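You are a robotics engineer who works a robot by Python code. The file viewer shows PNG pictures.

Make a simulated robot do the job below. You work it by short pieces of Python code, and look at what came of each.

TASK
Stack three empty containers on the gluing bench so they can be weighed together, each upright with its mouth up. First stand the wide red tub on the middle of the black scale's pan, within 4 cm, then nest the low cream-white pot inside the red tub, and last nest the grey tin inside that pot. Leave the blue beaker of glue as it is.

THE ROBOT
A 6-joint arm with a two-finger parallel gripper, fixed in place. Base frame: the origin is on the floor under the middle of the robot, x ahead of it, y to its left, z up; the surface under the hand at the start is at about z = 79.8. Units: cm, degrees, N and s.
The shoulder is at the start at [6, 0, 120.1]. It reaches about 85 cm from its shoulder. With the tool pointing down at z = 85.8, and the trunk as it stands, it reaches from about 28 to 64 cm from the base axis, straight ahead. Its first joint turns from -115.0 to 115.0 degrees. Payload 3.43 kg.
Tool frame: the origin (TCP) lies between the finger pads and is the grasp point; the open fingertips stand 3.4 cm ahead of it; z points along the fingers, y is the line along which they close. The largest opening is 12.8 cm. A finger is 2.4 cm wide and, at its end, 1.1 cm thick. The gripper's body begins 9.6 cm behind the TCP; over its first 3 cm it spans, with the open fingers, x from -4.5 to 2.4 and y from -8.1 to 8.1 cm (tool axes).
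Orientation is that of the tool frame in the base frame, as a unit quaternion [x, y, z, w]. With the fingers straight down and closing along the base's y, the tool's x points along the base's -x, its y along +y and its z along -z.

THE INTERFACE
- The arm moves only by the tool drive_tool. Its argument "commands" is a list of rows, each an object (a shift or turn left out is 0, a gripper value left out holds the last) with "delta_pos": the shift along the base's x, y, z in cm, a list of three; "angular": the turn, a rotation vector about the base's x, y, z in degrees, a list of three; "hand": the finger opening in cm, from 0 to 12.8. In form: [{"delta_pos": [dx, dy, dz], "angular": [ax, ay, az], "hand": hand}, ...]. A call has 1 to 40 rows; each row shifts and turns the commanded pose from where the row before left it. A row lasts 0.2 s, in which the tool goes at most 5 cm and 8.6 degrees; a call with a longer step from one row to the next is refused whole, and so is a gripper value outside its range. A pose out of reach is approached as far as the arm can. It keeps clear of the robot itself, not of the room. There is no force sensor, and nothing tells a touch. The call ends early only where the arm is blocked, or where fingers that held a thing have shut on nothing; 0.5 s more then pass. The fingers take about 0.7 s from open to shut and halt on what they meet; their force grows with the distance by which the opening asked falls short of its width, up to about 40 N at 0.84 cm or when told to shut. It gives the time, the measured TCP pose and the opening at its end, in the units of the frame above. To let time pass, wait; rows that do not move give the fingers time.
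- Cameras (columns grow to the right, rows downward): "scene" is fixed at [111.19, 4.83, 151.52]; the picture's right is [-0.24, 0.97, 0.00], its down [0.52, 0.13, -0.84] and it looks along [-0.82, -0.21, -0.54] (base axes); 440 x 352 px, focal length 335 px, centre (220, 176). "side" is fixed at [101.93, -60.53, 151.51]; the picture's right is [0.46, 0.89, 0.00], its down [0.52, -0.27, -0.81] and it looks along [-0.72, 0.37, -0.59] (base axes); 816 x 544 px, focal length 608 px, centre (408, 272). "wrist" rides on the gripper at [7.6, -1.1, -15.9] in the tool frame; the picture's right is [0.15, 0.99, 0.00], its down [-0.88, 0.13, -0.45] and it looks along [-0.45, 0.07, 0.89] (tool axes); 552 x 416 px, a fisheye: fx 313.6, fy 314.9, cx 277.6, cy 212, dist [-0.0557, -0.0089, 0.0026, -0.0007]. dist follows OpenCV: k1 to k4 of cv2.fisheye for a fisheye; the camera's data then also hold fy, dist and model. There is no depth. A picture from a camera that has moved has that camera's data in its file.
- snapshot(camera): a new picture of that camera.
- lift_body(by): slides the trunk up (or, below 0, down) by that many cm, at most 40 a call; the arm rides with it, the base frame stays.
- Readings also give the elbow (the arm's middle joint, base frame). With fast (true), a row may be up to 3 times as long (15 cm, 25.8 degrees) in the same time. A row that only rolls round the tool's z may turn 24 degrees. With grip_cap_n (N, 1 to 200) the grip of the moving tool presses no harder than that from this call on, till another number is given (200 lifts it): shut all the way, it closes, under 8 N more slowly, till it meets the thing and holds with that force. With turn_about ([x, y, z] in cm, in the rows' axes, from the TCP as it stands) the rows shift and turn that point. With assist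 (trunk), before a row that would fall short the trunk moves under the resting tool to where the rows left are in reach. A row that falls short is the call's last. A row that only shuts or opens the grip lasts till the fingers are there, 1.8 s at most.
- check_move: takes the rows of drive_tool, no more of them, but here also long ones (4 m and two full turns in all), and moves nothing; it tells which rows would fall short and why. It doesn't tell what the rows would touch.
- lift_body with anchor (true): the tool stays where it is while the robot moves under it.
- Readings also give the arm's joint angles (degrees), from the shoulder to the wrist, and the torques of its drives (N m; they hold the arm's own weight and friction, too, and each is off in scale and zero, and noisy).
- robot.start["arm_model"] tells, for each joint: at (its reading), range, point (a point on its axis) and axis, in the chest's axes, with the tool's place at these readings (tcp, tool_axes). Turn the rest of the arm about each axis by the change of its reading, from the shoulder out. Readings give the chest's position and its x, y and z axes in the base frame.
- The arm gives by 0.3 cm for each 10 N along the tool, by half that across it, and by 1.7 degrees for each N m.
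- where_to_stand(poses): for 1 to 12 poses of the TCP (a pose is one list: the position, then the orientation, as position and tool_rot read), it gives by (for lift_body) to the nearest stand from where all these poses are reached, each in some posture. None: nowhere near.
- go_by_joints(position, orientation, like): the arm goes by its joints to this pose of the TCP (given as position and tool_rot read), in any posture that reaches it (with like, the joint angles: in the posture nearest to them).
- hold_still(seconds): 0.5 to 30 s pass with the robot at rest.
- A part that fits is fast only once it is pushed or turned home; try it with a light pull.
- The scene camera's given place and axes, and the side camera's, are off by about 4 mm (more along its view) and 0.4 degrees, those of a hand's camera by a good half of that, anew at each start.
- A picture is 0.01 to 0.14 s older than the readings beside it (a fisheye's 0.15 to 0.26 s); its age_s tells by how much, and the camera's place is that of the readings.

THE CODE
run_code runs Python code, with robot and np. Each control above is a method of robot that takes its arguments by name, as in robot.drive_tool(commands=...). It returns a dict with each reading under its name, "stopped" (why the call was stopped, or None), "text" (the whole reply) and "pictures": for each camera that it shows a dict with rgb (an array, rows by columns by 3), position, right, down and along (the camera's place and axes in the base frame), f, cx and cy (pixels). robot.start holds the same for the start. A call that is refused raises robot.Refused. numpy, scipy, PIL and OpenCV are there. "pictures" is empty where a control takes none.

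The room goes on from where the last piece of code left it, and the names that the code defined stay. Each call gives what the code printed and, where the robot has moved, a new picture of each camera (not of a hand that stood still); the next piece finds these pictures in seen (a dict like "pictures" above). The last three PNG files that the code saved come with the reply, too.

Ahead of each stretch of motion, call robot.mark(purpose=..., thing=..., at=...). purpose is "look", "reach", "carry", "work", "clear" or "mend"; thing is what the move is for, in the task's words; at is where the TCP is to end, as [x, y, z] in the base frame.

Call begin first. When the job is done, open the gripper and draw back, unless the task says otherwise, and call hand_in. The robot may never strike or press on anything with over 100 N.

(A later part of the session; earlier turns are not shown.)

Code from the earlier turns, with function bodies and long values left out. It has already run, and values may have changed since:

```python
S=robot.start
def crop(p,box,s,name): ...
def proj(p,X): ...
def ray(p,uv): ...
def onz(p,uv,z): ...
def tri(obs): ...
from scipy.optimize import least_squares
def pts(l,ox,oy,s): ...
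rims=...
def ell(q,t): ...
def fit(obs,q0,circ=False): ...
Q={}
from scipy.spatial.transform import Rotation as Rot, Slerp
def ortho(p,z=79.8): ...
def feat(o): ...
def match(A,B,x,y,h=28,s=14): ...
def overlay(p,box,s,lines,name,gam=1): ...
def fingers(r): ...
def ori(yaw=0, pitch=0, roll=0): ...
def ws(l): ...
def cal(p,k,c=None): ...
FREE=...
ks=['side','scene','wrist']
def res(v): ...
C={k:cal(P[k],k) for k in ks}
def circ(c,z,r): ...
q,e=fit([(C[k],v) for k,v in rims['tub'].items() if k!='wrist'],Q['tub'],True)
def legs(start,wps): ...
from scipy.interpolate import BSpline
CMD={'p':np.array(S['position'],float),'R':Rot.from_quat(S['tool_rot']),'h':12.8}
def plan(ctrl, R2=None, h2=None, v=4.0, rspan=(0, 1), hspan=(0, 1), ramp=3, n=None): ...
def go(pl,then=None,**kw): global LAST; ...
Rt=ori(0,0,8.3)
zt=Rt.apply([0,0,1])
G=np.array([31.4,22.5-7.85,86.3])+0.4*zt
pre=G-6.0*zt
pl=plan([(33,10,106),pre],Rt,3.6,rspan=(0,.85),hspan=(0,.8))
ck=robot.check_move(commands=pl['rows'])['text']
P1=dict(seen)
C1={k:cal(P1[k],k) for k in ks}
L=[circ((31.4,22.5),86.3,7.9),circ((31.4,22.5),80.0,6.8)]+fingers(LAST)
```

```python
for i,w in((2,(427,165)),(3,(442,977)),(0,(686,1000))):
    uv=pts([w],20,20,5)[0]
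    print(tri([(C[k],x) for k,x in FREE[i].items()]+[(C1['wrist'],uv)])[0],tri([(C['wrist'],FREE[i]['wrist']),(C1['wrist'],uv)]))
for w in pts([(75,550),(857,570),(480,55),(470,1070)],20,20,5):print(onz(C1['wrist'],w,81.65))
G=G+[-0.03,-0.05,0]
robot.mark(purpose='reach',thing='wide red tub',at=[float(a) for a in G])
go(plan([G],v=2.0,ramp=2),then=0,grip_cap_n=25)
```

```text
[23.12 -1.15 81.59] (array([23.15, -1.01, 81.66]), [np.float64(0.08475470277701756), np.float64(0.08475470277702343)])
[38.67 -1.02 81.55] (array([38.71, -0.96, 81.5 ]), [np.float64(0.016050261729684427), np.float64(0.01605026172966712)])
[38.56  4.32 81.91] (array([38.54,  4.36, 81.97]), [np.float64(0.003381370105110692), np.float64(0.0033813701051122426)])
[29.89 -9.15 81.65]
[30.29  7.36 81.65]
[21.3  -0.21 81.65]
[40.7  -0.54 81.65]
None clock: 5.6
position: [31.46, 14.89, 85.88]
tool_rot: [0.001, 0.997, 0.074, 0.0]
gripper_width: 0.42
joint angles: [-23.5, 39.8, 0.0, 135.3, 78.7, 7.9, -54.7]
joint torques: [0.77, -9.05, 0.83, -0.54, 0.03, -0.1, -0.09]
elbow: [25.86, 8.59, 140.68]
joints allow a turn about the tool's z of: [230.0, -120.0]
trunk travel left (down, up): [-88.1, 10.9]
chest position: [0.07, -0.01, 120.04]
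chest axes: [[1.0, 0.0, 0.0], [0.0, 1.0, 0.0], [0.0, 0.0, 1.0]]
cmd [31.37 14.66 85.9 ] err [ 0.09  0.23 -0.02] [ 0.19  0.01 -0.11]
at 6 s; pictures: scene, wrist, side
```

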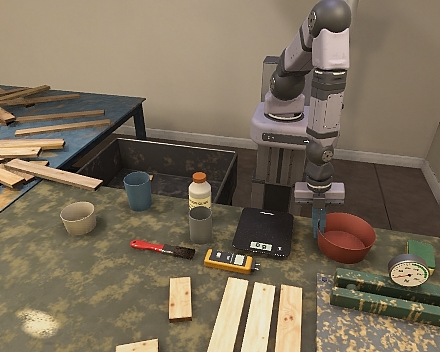

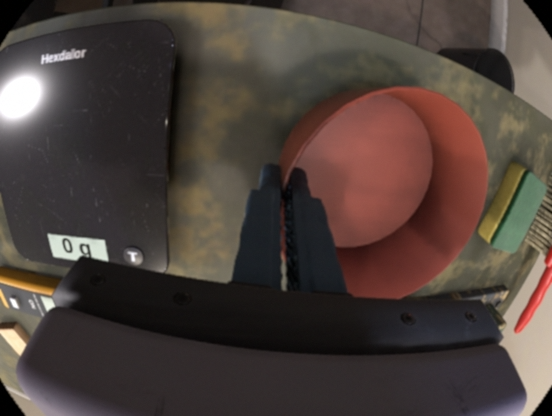

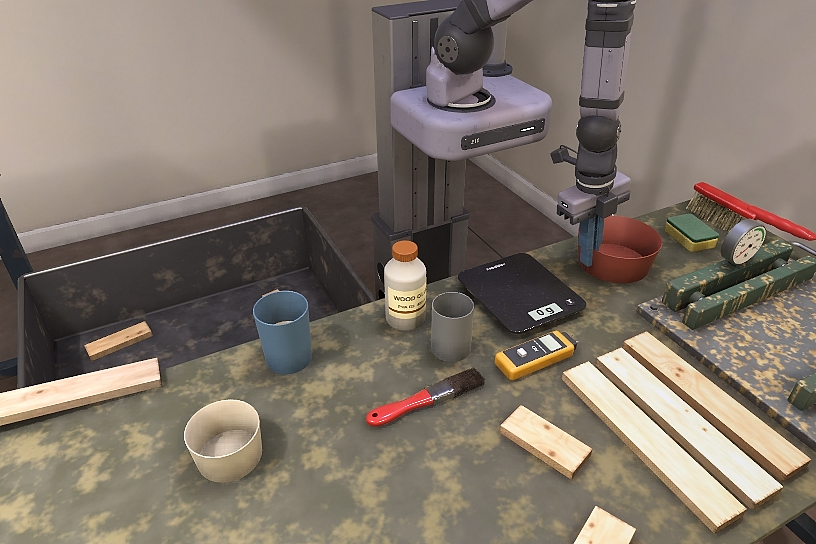

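```python
P2=dict(seen);S2=LAST;C2={k:cal(P2[k],k) for k in ks}
L=[circ((31.35,22.4),86.25,7.92),circ((31.35,22.4),79.8,7.0)]+fingers(LAST)
overlay(C2['wrist'],(240,70,510,310),5,L,'a.png')
overlay(C2['side'],(560,190,680,300),9,L,'b.png')
overlay(C2['scene'],(300,195,390,275),12,L,'c.png')
```

```text
at 6 s; pictures: a.png, b.png, c.png
```

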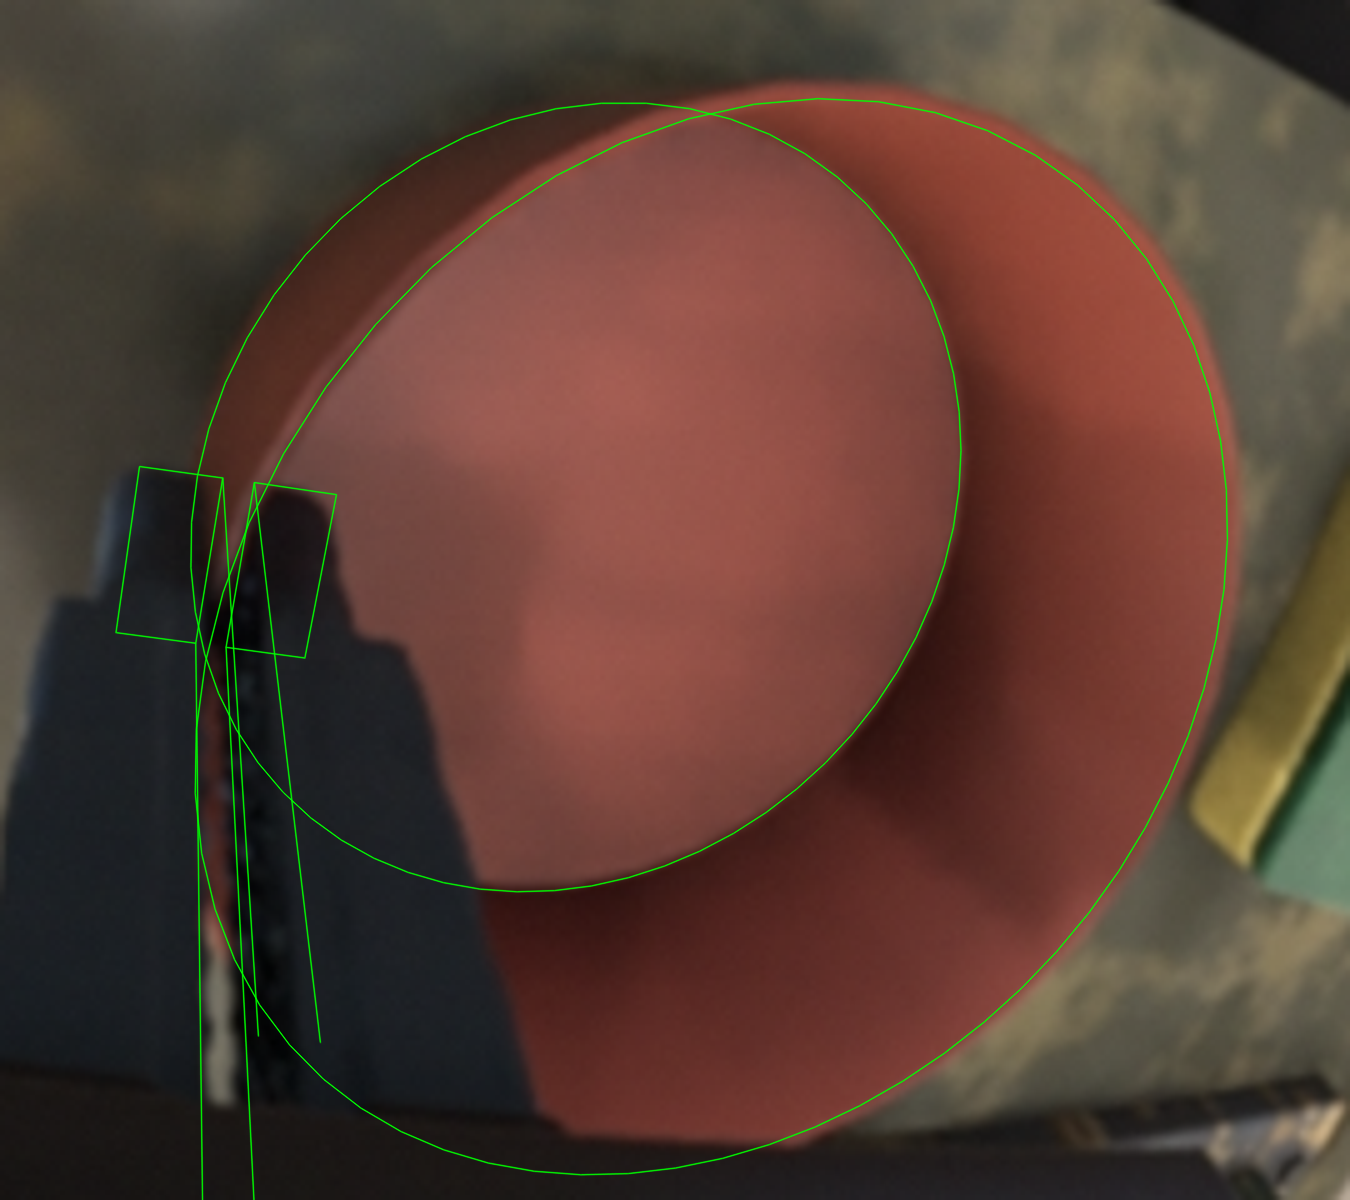

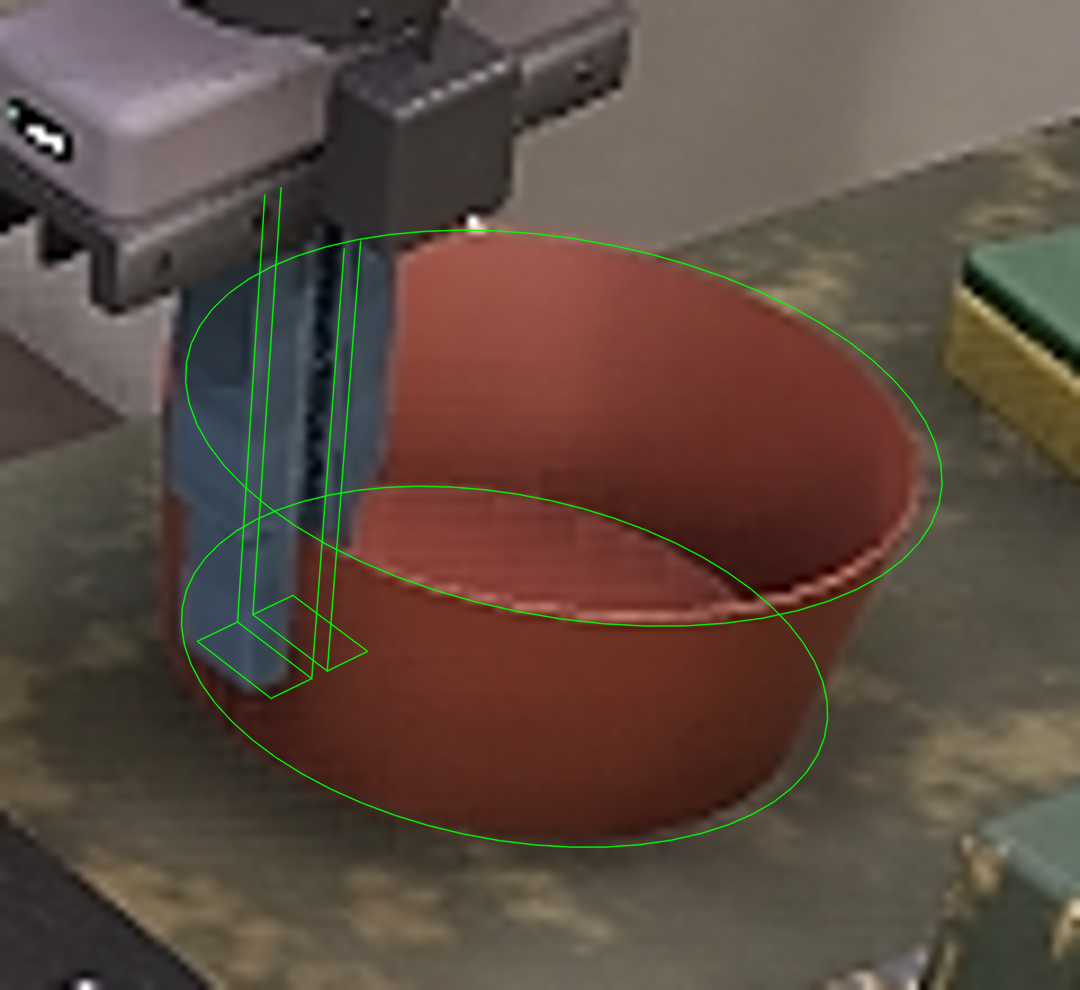

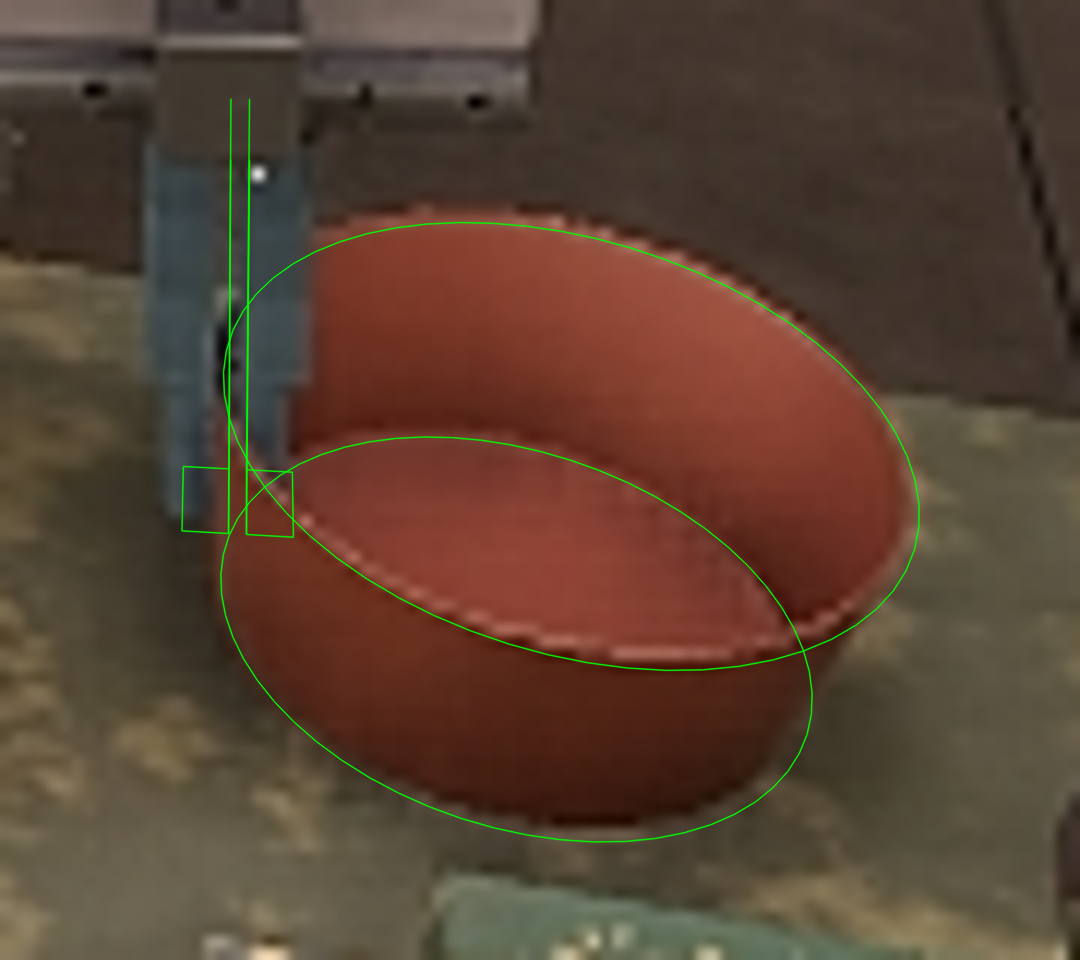

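```python
AM=S['arm_model']
def fk(j):
    p=np.array(AM['tcp'],float);R=Rot.from_matrix(np.array(AM['tool_axes']).T)
    for i in range(6,-1,-1):
        if i==2:continue
        r=Rot.from_rotvec(np.array(AM['axis'][i])*np.radians(j[i]-AM['at'][i]));c=np.array(AM['point'][i]);p=r.apply(p-c)+c;R=r*R
    return p,R
def ik(p,R,j0,chest=None):
    chest=np.array(LAST['chest position']) if chest is None else chest
    def res(j):
        a,b=fk(j);return np.r_[a+chest-p,np.degrees((b*R.inv()).as_rotvec())*.4,j[2]]
    o=least_squares(res,j0);return o.x,np.linalg.norm(o.fun)
def jpath(pl,chest=None):
    j=np.array(LAST['joint angles']);p=CMD['p'].copy();R=CMD['R']
    for r in pl['rows']:
        p=p+r['delta_pos'];R=Rot.from_rotvec(np.radians(r['angular']))*R;j,e=ik(p,R,j,chest);print(p,np.round(j),round(e,2))
T=np.array([31.05,-8.45,87.72])
pl=plan([G+[0,0,6.5],T+[0,0,5],T+[0,0,0.5]],v=3.2)
jpath(pl);print(robot.check_move(commands=pl['rows'])['text'])
```

```text
[31.37 14.61 86.69] [-23.  38.   0. 136.  72.   8. -48.] 0.0
[31.36 14.21 88.21] [-23.  34.   0. 137.  58.   9. -34.] 0.0
[31.34 12.8  90.09] [-20.  30.   0. 139.  45.  11. -24.] 0.0
[31.31 10.04 91.59] [-14.  26.   0. 142.  38.  13. -23.] 0.0
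[31.26  6.97 92.29] [ -8.  24.   0. 143.  35.  15. -26.] 0.0
[31.22  3.82 92.55] [ -0.  23.  -0. 144.  32.  16. -31.] 0.0
[31.18  0.66 92.54] [  7.  23.  -0. 144.  30.  17. -36.] 0.0
[31.13 -2.48 92.28] [ 14.  24.  -0. 142.  28.  17. -41.] 0.0
[31.09 -5.55 91.56] [ 20.  26.   0. 140.  26.  18. -46.] 0.0
[31.06 -7.57 90.35] [ 24.  30.  -0. 138.  27.  17. -50.] 0.0
[31.05 -8.35 89.  ] [ 26.  33.  -0. 137.  29.  15. -54.] 0.0
[31.05 -8.45 88.22] [ 26.  35.  -0. 137.  32.  14. -57.] 0.0
every row is in reach
at 6 s; pictures: scene, wrist, side
```

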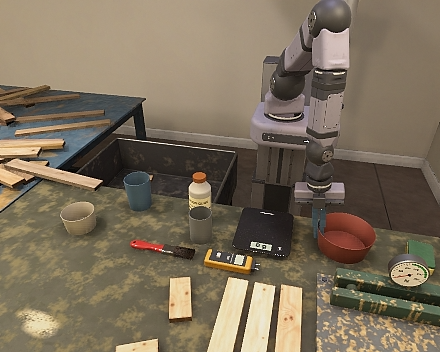

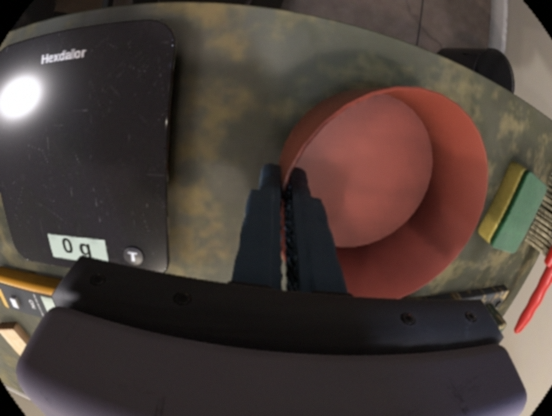

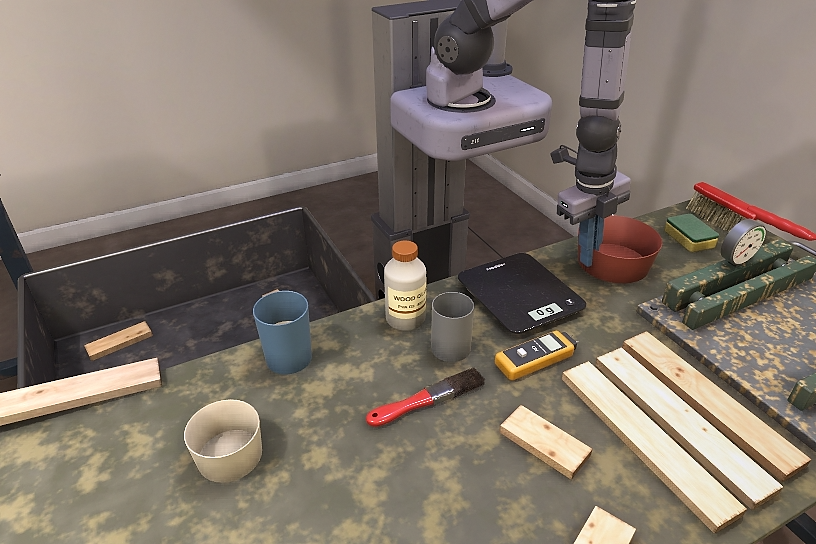

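```python
robot.mark(purpose='carry',thing='wide red tub',at=[float(a) for a in T])
go(pl)
P3=LAST['pictures'];print(P3.keys())
if len(P3)<3: P3={k:robot.snapshot(camera=k)['pictures'][k] for k in ks}
C3={k:cal(P3[k],k) for k in ks}
L=[circ((30.7,-.95),86.25+2.3,7.92),circ((30.7,-.95),82.1,7.0)]
overlay(C3['wrist'],(240,70,510,310),4,L,'a.png')
overlay(C3['side'],(450,220,600,345),8,L,'b.png')
overlay(C3['scene'],(220,180,310,265),11,L,'c.png')
```

```text
None clock: 8.4
position: [31.11, -8.44, 88.28]
tool_rot: [0.001, 0.997, 0.072, 0.001]
gripper_width: 0.42
joint angles: [25.6, 34.9, 0.0, 136.8, 32.6, 13.9, -57.4]
joint torques: [0.31, -10.26, 0.67, -1.17, 0.12, 0.1, -0.02]
elbow: [23.87, -8.67, 142.19]
joints allow a turn about the tool's z of: [230.0, -110.0]
trunk travel left (down, up): [-88.1, 10.9]
chest position: [0.08, -0.01, 120.04]
chest axes: [[1.0, 0.0, -0.0001], [0.0, 1.0, 0.0], [0.0001, 0.0, 1.0]]
cmd [31.05 -8.45 88.22] err [0.06 0.01 0.06] [-0.04 -0.11 -0.12]
dict_keys([])
at 8 s; pictures: scene, wrist, side, a.png, b.png, c.png
```

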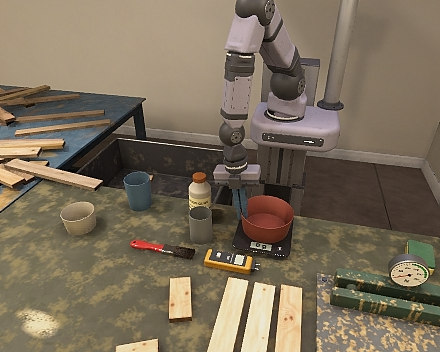

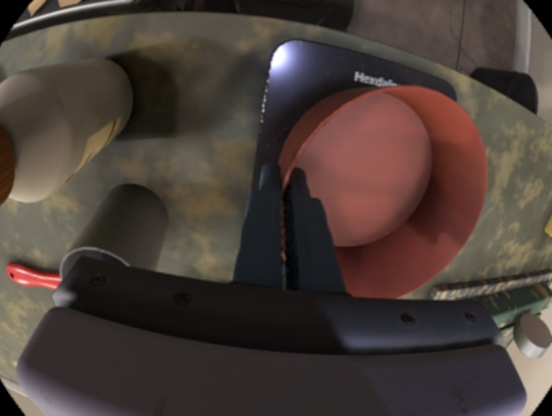

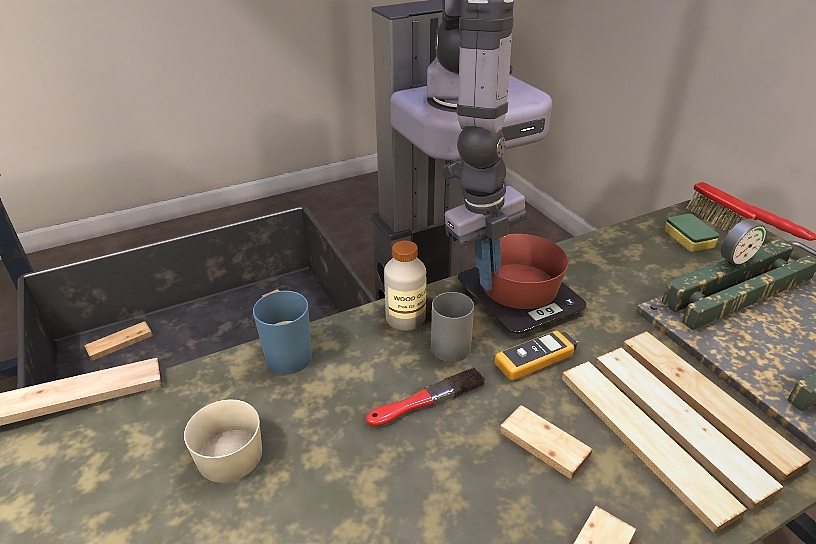

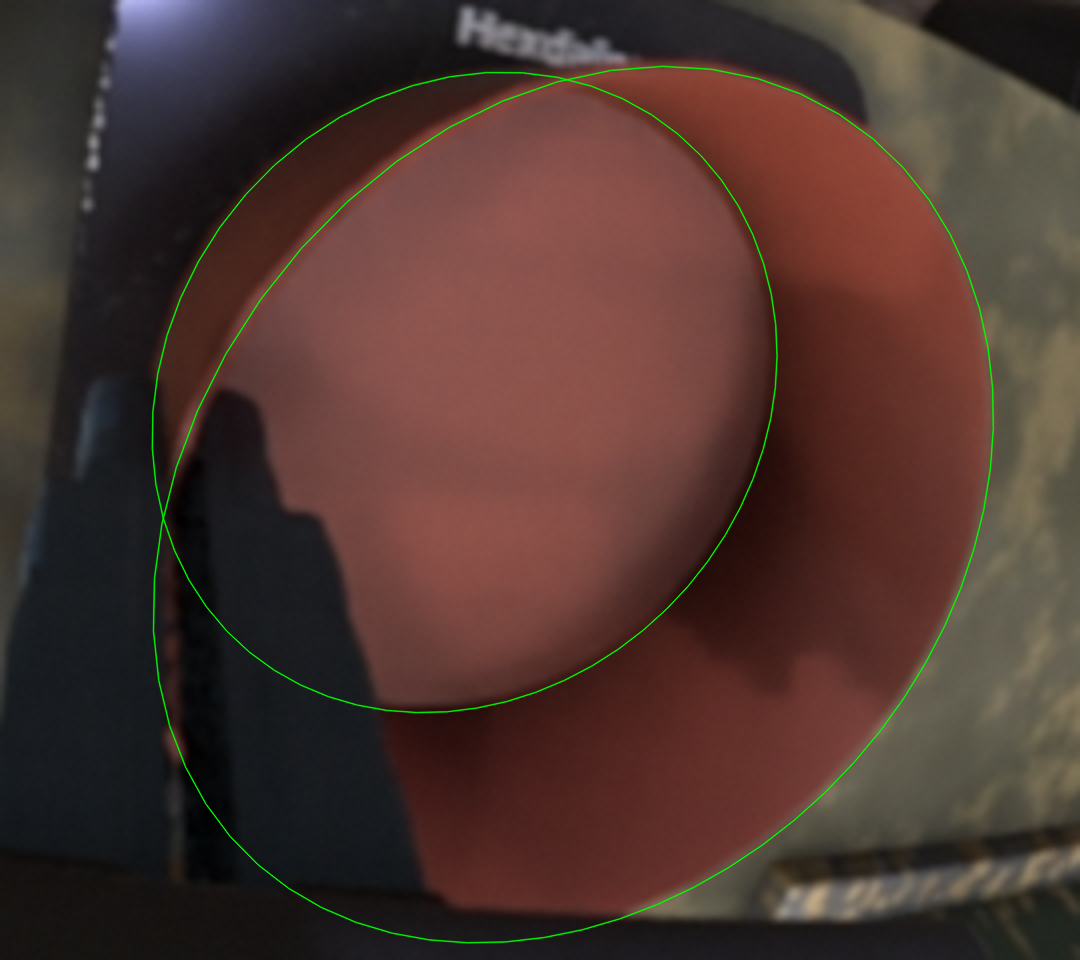

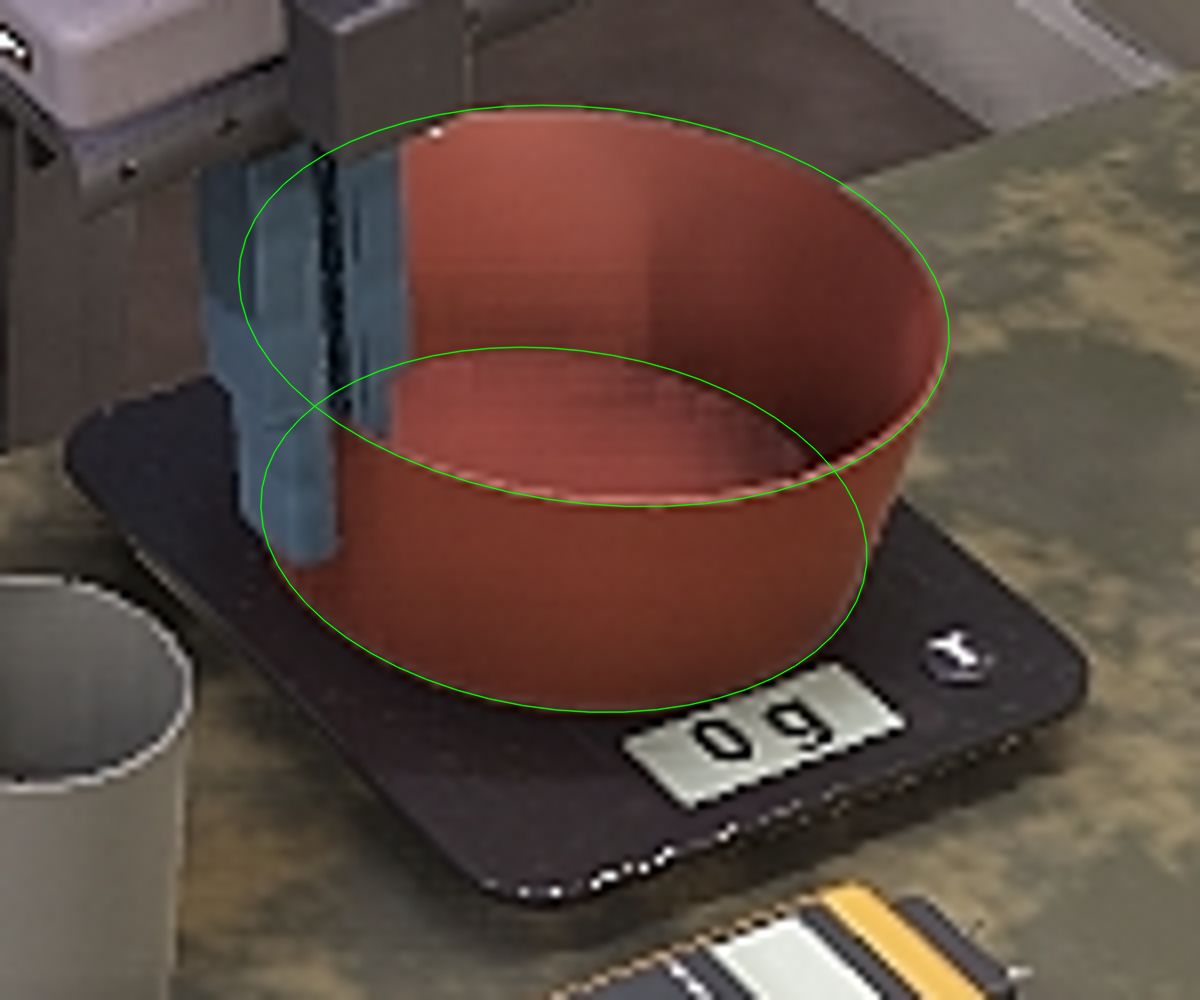

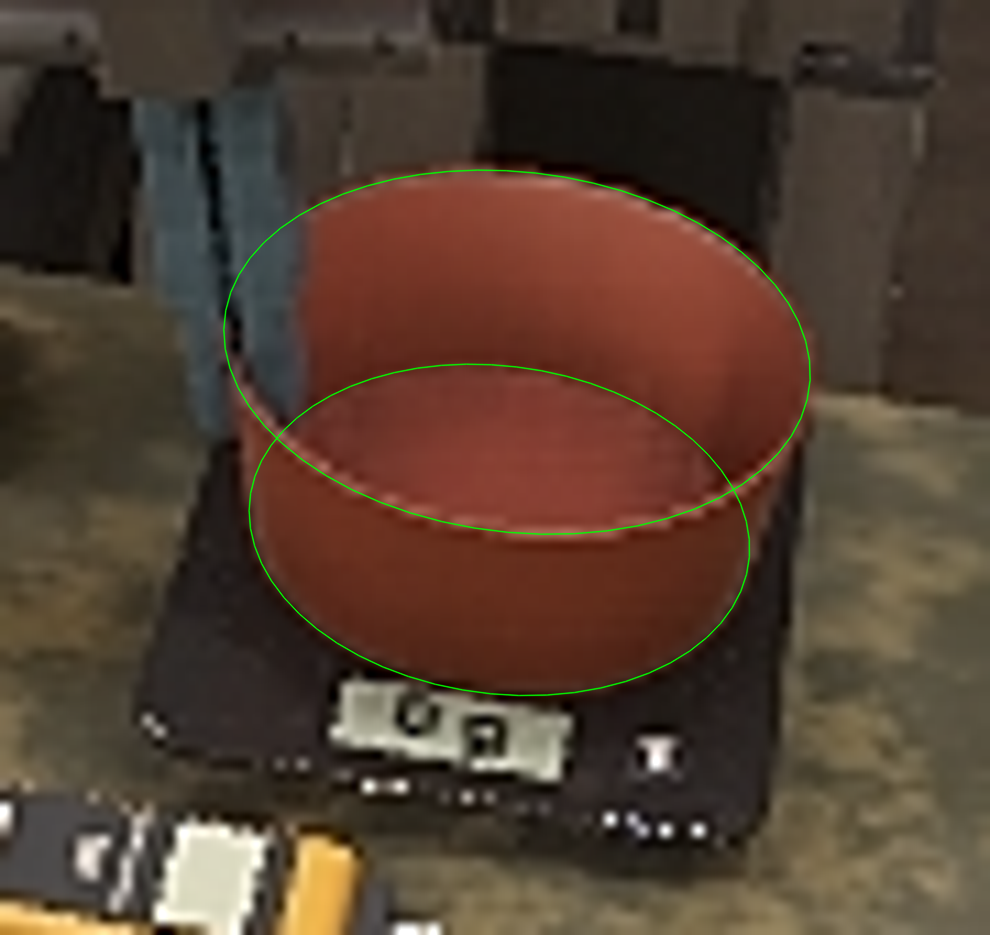

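```python
T=np.array([31.05,-8.45,87.65])
go(plan([T],v=0.4))
robot.mark(purpose='clear',thing='wide red tub',at=[float(a) for a in T-6*zt])
LAST=robot.drive_tool(commands=[{'hand':3.0}]);CMD['h']=3.0;print(LAST['text'])
Rp=ori(-58.7,30);zp=Rp.apply([0,0,1])
Gp=np.array([41.63,-58.58,85.68])-0.8*zp
prep=Gp+np.array([-0.5,0.85,0])*2.0+[0,0,5.5]
print(Gp,prep)
pl=plan([T-14*zt,(39,-26,104),(40,-52,100),prep],Rp,12.4,v=4.5,rspan=(.14,.9),hspan=(.2,.7))
jpath(pl);print(robot.check_move(commands=pl['rows'])['text'])
```

```text
None clock: 9.1
position: [31.0, -8.32, 87.67]
tool_rot: [0.003, 0.997, 0.075, -0.002]
gripper_width: 0.42
joint angles: [25.8, 36.1, 0.0, 136.0, 33.5, 14.1, -58.4]
joint torques: [-0.41, -9.36, 0.72, -0.85, -0.14, -0.29, -0.01]
elbow: [24.41, -8.89, 141.98]
joints allow a turn about the tool's z of: [230.0, -110.0]
trunk travel left (down, up): [-88.1, 10.9]
chest position: [0.06, -0.02, 120.05]
chest axes: [[1.0, 0.0, 0.0], [0.0, 1.0, 0.0001], [0.0, -0.0001, 1.0]]
cmd [31.05 -8.45 87.65] err [-0.05  0.13  0.02] [ 0.3   0.25 -0.33]
clock: 9.9
position: [31.05, -8.4, 87.66]
tool_rot: [-0.001, 0.997, 0.072, -0.001]
gripper_width: 3.01
joint angles: [25.4, 36.1, 0.0, 136.1, 32.7, 13.7, -57.8]
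joint torques: [0.08, -10.02, 1.01, -1.22, 0.02, 0.11, 0.05]
elbow: [24.5, -8.81, 142.05]
joints allow a turn about the tool's z of: [230.0, -110.0]
trunk travel left (down, up): [-88.1, 10.9]
chest position: [0.07, -0.01, 120.04]
chest axes: [[1.0, 0.0, 0.0], [0.0, 1.0, 0.0], [0.0, 0.0, 1.0]]
[ 41.42 -58.24  86.37] [ 40.42 -56.54  91.87]
[31.06 -8.62 88.75] [ 26.  33.   0. 137.  30.  15. -55.] 0.0
[31.11 -9.05 90.94] [ 27.  29.   0. 137.  23.  19. -49.] 0.0
[31.33 -9.94 94.15] [ 28.  23.   0. 137.  17.  26. -44.] 0.0
[ 31.99 -11.78  98.15] [ 31.  16.   0. 135.  13.  32. -39.] 0.0
[ 33.25 -14.63 101.29] [ 33.  12.  -0. 132.  11.  36. -34.] 0.0
[ 35.09 -18.37 102.77] [ 36.  13.  -0. 126.   9.  37. -30.] 0.0
[ 36.8  -22.46 103.17] [ 39.  16.   0. 121.   9.  36. -27.] 0.0
[ 38.01 -26.75 103.21] [ 43.  19.   0. 116.   8.  34. -24.] 0.0
[ 38.81 -31.13 102.95] [ 46.  23.   0. 111.   7.  32. -22.] 0.0
[ 39.3  -35.53 102.49] [ 49.  28.   0. 106.   7.  29. -19.] 0.0
[ 39.54 -39.94 101.85] [ 51.  32.  -0. 101.   6.  27. -15.] 0.0
[ 39.71 -44.27 100.83] [ 54.  37.  -0.  95.   4.  24. -11.] 0.0
[ 39.91 -48.43  99.24] [55. 43.  0. 89.  2. 21. -5.] 0.0
[ 40.11 -52.21  96.9 ] [57. 50.  0. 82. -3. 18.  4.] 0.0
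[ 40.27 -54.63  94.6 ] [58. 56. -0. 74. -1. 19.  2.] 0.0
[ 40.37 -55.96  92.83] [58. 61. -0. 69. -0. 20.  1.] 0.0
[ 40.42 -56.54  91.87] [59. 63. -0. 67.  0. 20. -0.] 0.0
every row is in reach
at 10 s; pictures: scene, wrist, side
```

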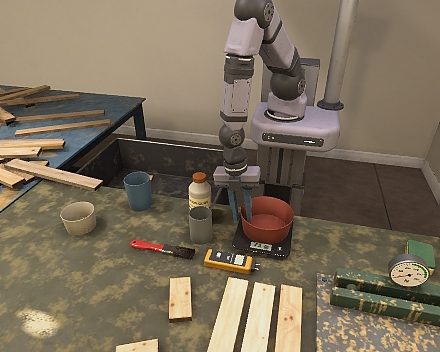

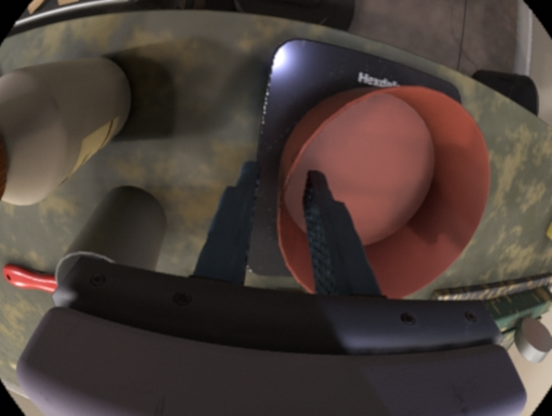

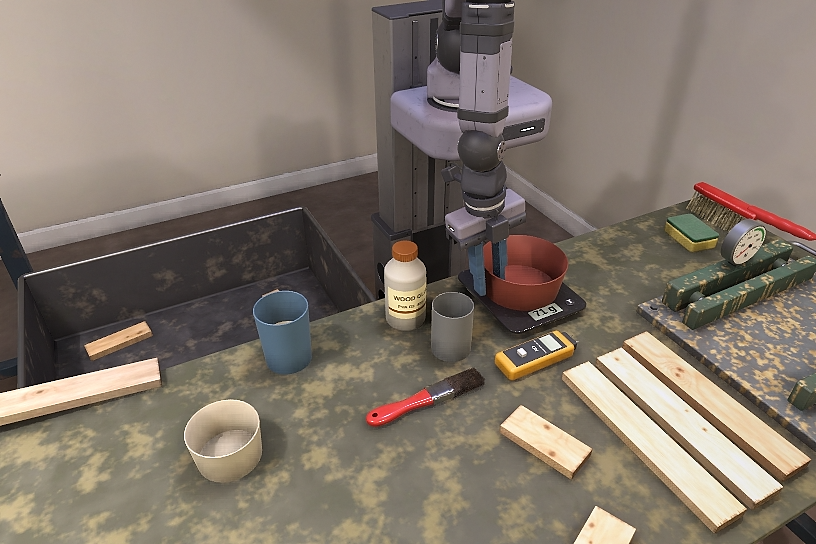

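```python
P4=dict(seen);C4={k:cal(P4[k],k) for k in ks}
L=[circ((30.7,-.9),86.25+1.8,7.9),circ((30.7,-.9),81.8,6.85)]
overlay(C4['wrist'],(240,70,510,310),4,L,'a.png')
overlay(C4['side'],(450,220,600,345),8,L,'b.png')
for pt in(24,27,30):
    print(pt,np.round(ik(Gp,ori(-58.7,pt),[59,63,0,67,0,20,0])[0]),robot.check_move(commands=legs(LAST,[((35,-18,103),ori(-10,5)),(prep,ori(-58.7,pt)),(Gp,ori(-58.7,pt))]))['text'])
    for yaw in(-75,-90,-110,-130):
        j=[0,20,0,135,-60,30,0];out=[]
        for z in(99,94,88.5):
            j,e=ik(np.array([30.7,-.5,z]),ori(yaw,pt),j);out.append(np.round(j))
        print('   ',yaw,*out)
print(onz(C['side'],(281,306),90.5),tri([(C['side'],(281,307)),(C['scene'],(40+677/7,160+130/7))]))
```

```text
24 [59. 81. -0. 39.  0. 36. -0.] every row is in reach
    -75 [-23.  11.   0. 147. -45.  35. 138.] [-23.  23.  -0. 146. -61.  28. 156.] [-23.  37.   0. 144. -83.  24. 181.]
    -90 [-22.  14.  -0. 141. -36.  40. 143.] [-22.  25.  -0. 141. -46.  32. 155.] [-22.  38.  -0. 138. -61.  26. 172.]
    -110 [-18.  18.  -0. 135. -27.  46. 150.] [-18.  28.  -0. 134. -32.  38. 157.] [-18.  39.  -0. 132. -40.  30. 166.]
    -130 [-13.  21.  -0. 129. -18.  51. 157.] [-13.  30.   0. 129. -21.  43. 162.] [-13.  41.   0. 127. -25.  35. 167.]
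27 [59. 78.  0. 47.  0. 29. -0.] every row is in reach
    -75 [-26.  12.   0. 146. -48.  37. 143.] [-26.  24.  -0. 146. -62.  30. 161.] [-26.  38.  -0. 143. -81.  27. 182.]
    -90 [-24.  16.  -0. 140. -38.  42. 147.] [-24.  27.  -0. 140. -47.  35. 158.] [-24.  39.   0. 137. -60.  29. 173.]
    -110 [-20.  20.   0. 133. -28.  49. 152.] [-20.  30.   0. 133. -32.  41. 159.] [-20.  41.   0. 130. -39.  33. 167.]
    -130 [-14.  23.   0. 127. -19.  54. 159.] [-14.  32.  -0. 127. -22.  46. 163.] [-14.  43.   0. 124. -25.  38. 168.]
30 [59. 75.  0. 53.  0. 22. -0.] every row is in reach
    -75 [-29.  14.   0. 146. -50.  39. 148.] [-29.  26.   0. 145. -63.  33. 164.] [-29.  40.   0. 142. -79.  30. 183.]
    -90 [-26.  18.  -0. 139. -40.  45. 150.] [-26.  28.   0. 139. -48.  37. 161.] [-26.  41.   0. 136. -59.  32. 174.]
    -110 [-21.  22.  -0. 131. -29.  51. 154.] [-21.  31.  -0. 131. -33.  44. 161.] [-21.  43.   0. 128. -39.  37. 168.]
    -130 [-16.  25.   0. 125. -20.  57. 160.] [-16.  34.  -0. 124. -22.  49. 164.] [-16.  44.  -0. 122. -25.  42. 168.]
[ 26.19 -44.73  90.5 ] (array([ 26.9 , -44.9 ,  90.84]), [np.float64(0.03727158180088464), np.float64(0.03727158180088817)])
at 10 s; pictures: scene, wrist, side, a.png, b.png
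```

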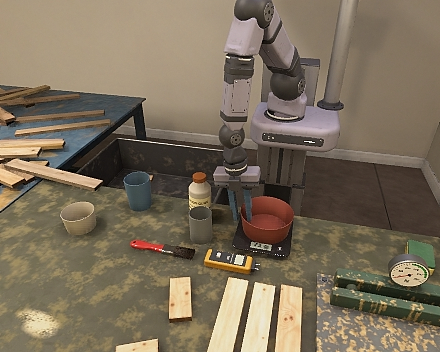

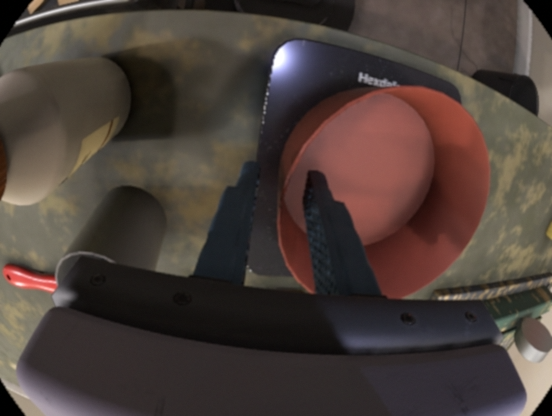

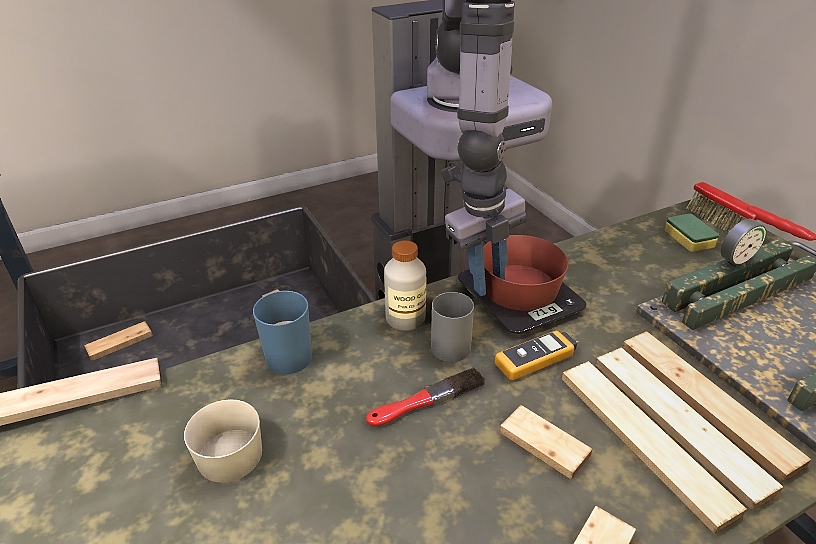

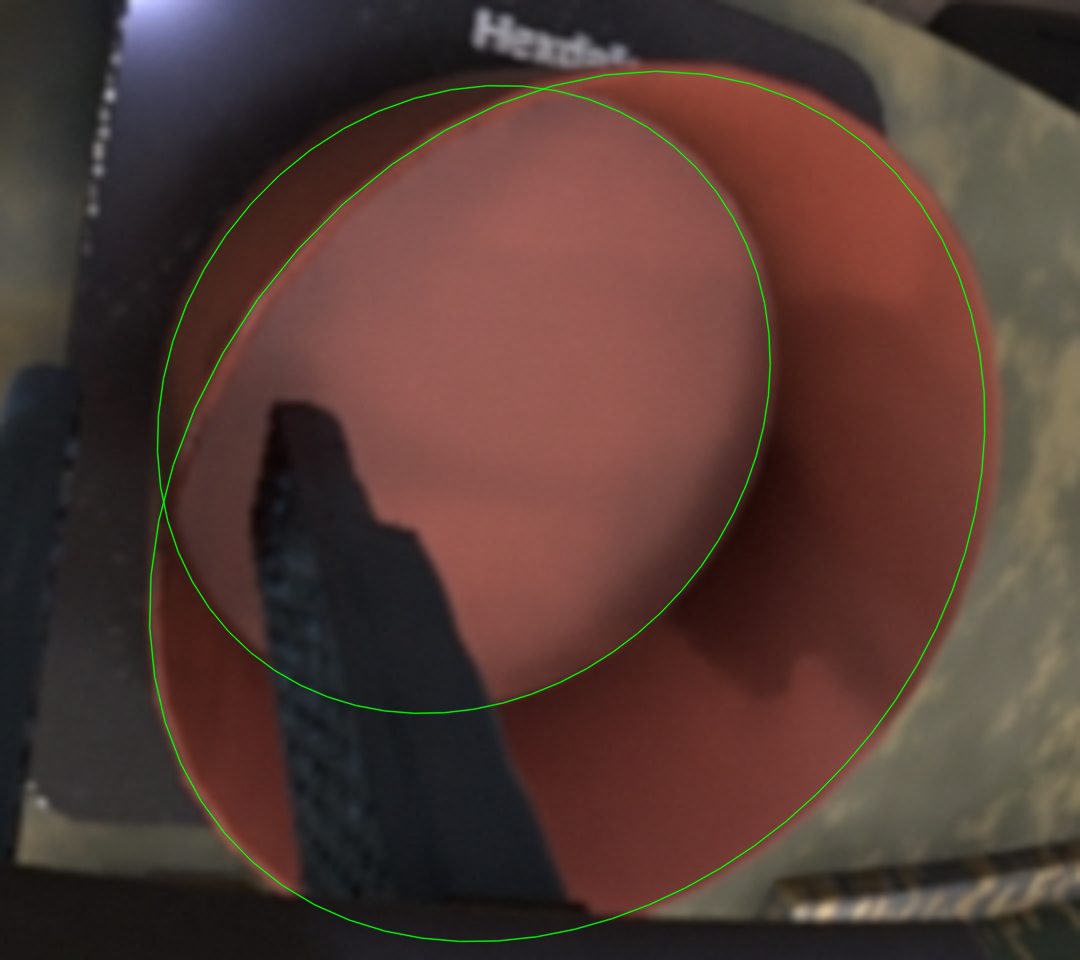

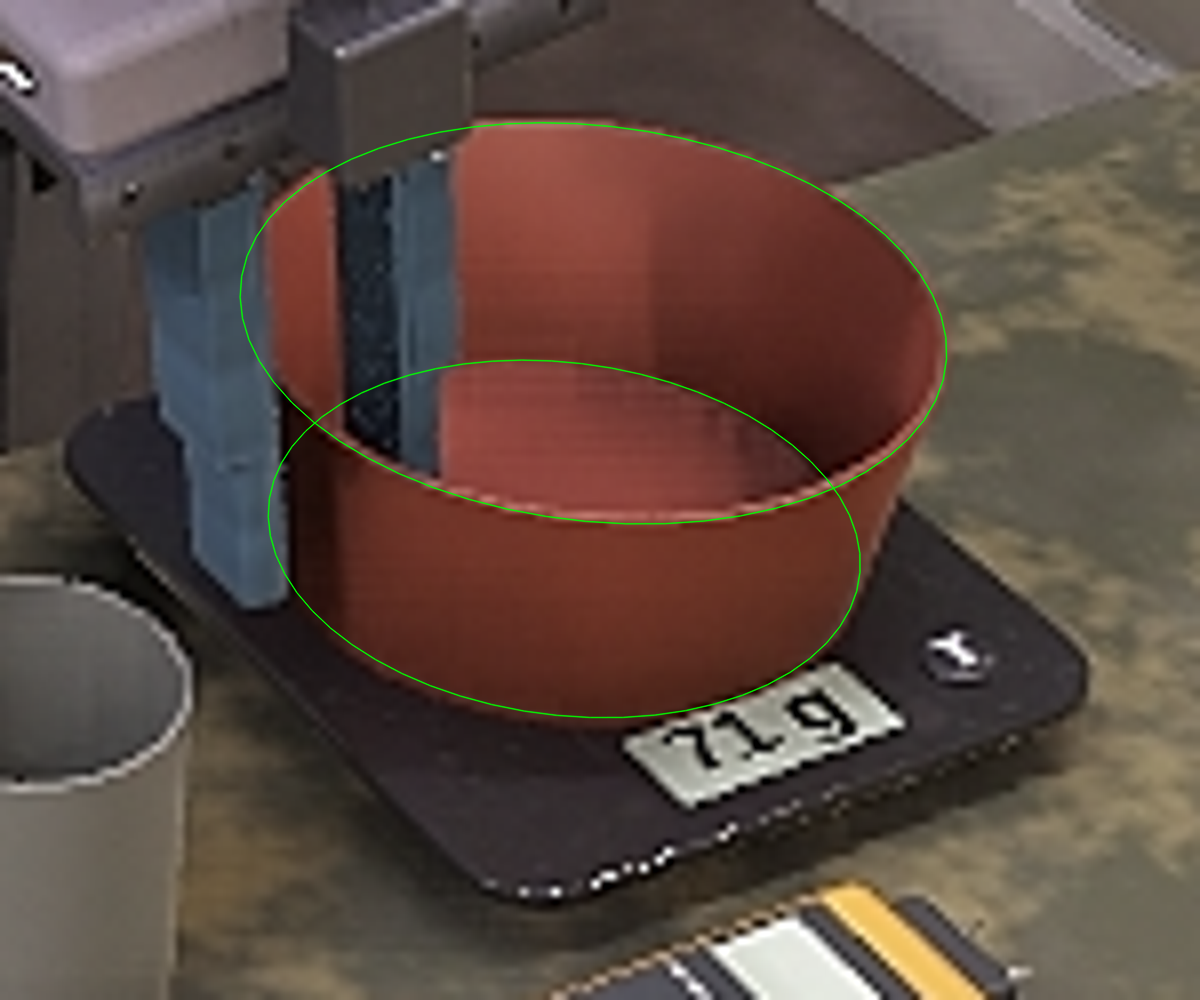

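```python
Rp=ori(-58.7,25);zp=Rp.apply([0,0,1])
Gp=np.array([41.63,-58.58,85.68])-0.8*zp
prep=Gp-5.5*zp
Rq=ori(-108,25);zq=Rq.apply([0,0,1]);Tp=np.array([30.6,-.85,87.7])-.8*zq
ck1=robot.check_move(commands=legs(LAST,[((35,-18,103),ori(-10,5)),(prep,Rp),(Gp,Rp),(Gp+[0,0,8],Rp),((43,-25,101),ori(-85,25)),(Tp+[0,0,10],Rq),(Tp,Rq),(Tp+[0,0,8],Rq)]))['text'];print(ck1)
pl=plan([T-14*zt,(39,-26,104),prep-9*zp,prep],Rp,12.4,v=4.5,rspan=(.14,.88),hspan=(.2,.7))
ck=robot.check_move(commands=pl['rows'])['text'];print(ck);print(pl['path'])
if ck.startswith('every') and ck1.startswith('every'):
    robot.mark(purpose='reach',thing='low cream-white pot',at=[float(a) for a in Gp]);go(pl)
```

```text
every row is in reach
every row is in reach
[[ 31.06  -8.62  88.75]
 [ 31.11  -9.05  90.95]
 [ 31.34  -9.95  94.17]
 [ 32.   -11.79  98.17]
 [ 33.27 -14.67 101.31]
 [ 35.12 -18.42 102.78]
 [ 36.77 -22.55 103.16]
 [ 37.82 -26.9  103.15]
 [ 38.41 -31.32 102.86]
 [ 38.65 -35.75 102.34]
 [ 38.62 -40.17 101.66]
 [ 38.58 -44.52 100.65]
 [ 38.72 -48.69  99.05]
 [ 39.1  -52.44  96.66]
 [ 39.58 -54.71  94.26]
 [ 40.01 -55.86  92.39]
 [ 40.25 -56.31  91.39]]
None clock: 13.7
position: [40.15, -56.18, 91.21]
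tool_rot: [0.477, 0.852, -0.106, 0.188]
gripper_width: 12.4
joint angles: [58.6, 66.1, 0.0, 59.6, -0.3, 29.3, 0.3]
joint torques: [0.49, -17.91, 0.75, -5.39, 0.01, -0.67, -0.02]
elbow: [20.77, -24.59, 128.85]
joints allow a turn about the tool's z of: [170.0, -170.0]
trunk travel left (down, up): [-88.1, 10.9]
chest position: [0.08, -0.02, 120.04]
chest axes: [[1.0, 0.0, -0.0001], [0.0, 1.0, 0.0], [0.0001, 0.0, 1.0]]
cmd [ 40.25 -56.31  91.39] err [-0.1   0.13 -0.18] [0.02 0.1  0.2 ]
at 14 s; pictures: scene, wrist, side
```

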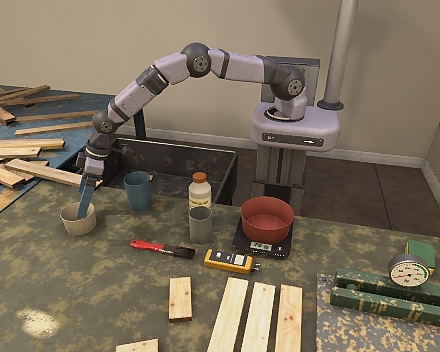

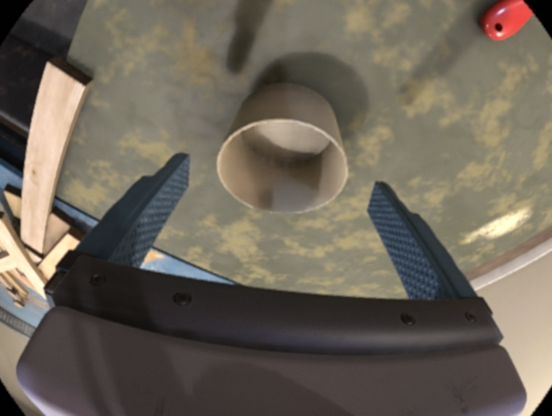

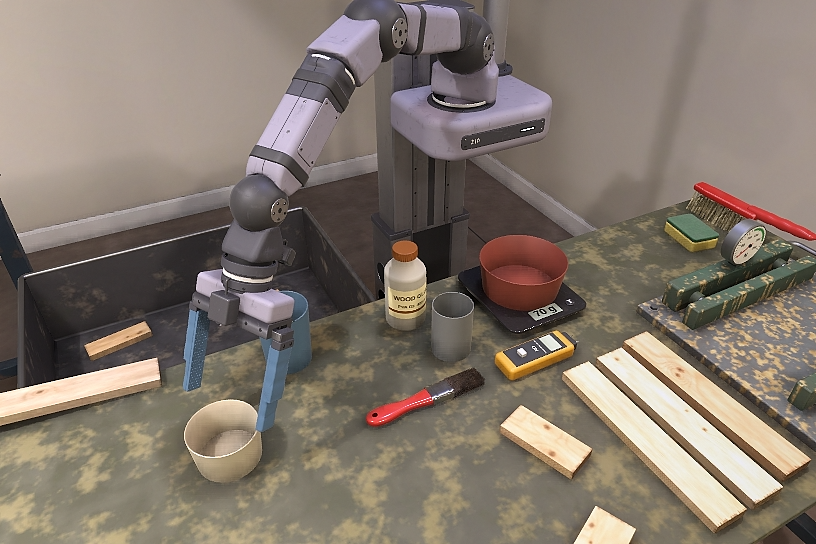

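```python
P5=dict(seen);C5={k:cal(P5[k],k) for k in ks};S5=LAST
L=[circ(Q['pot'],85.68,4.89),circ(Q['pot'],79.8,4.5)]+fingers(LAST)
overlay(C5['wrist'],(150,70,420,240),5,L,'a.png')
overlay(C5['side'],(160,290,320,500),5,L,'b.png')
L=[circ((30.6,-.85),88.1,7.88),circ((30.6,-.85),81.6,7.0)]
overlay(C5['side'],(450,220,600,345),8,L,'c.png')
```

```text
at 14 s; pictures: a.png, b.png, c.png
```

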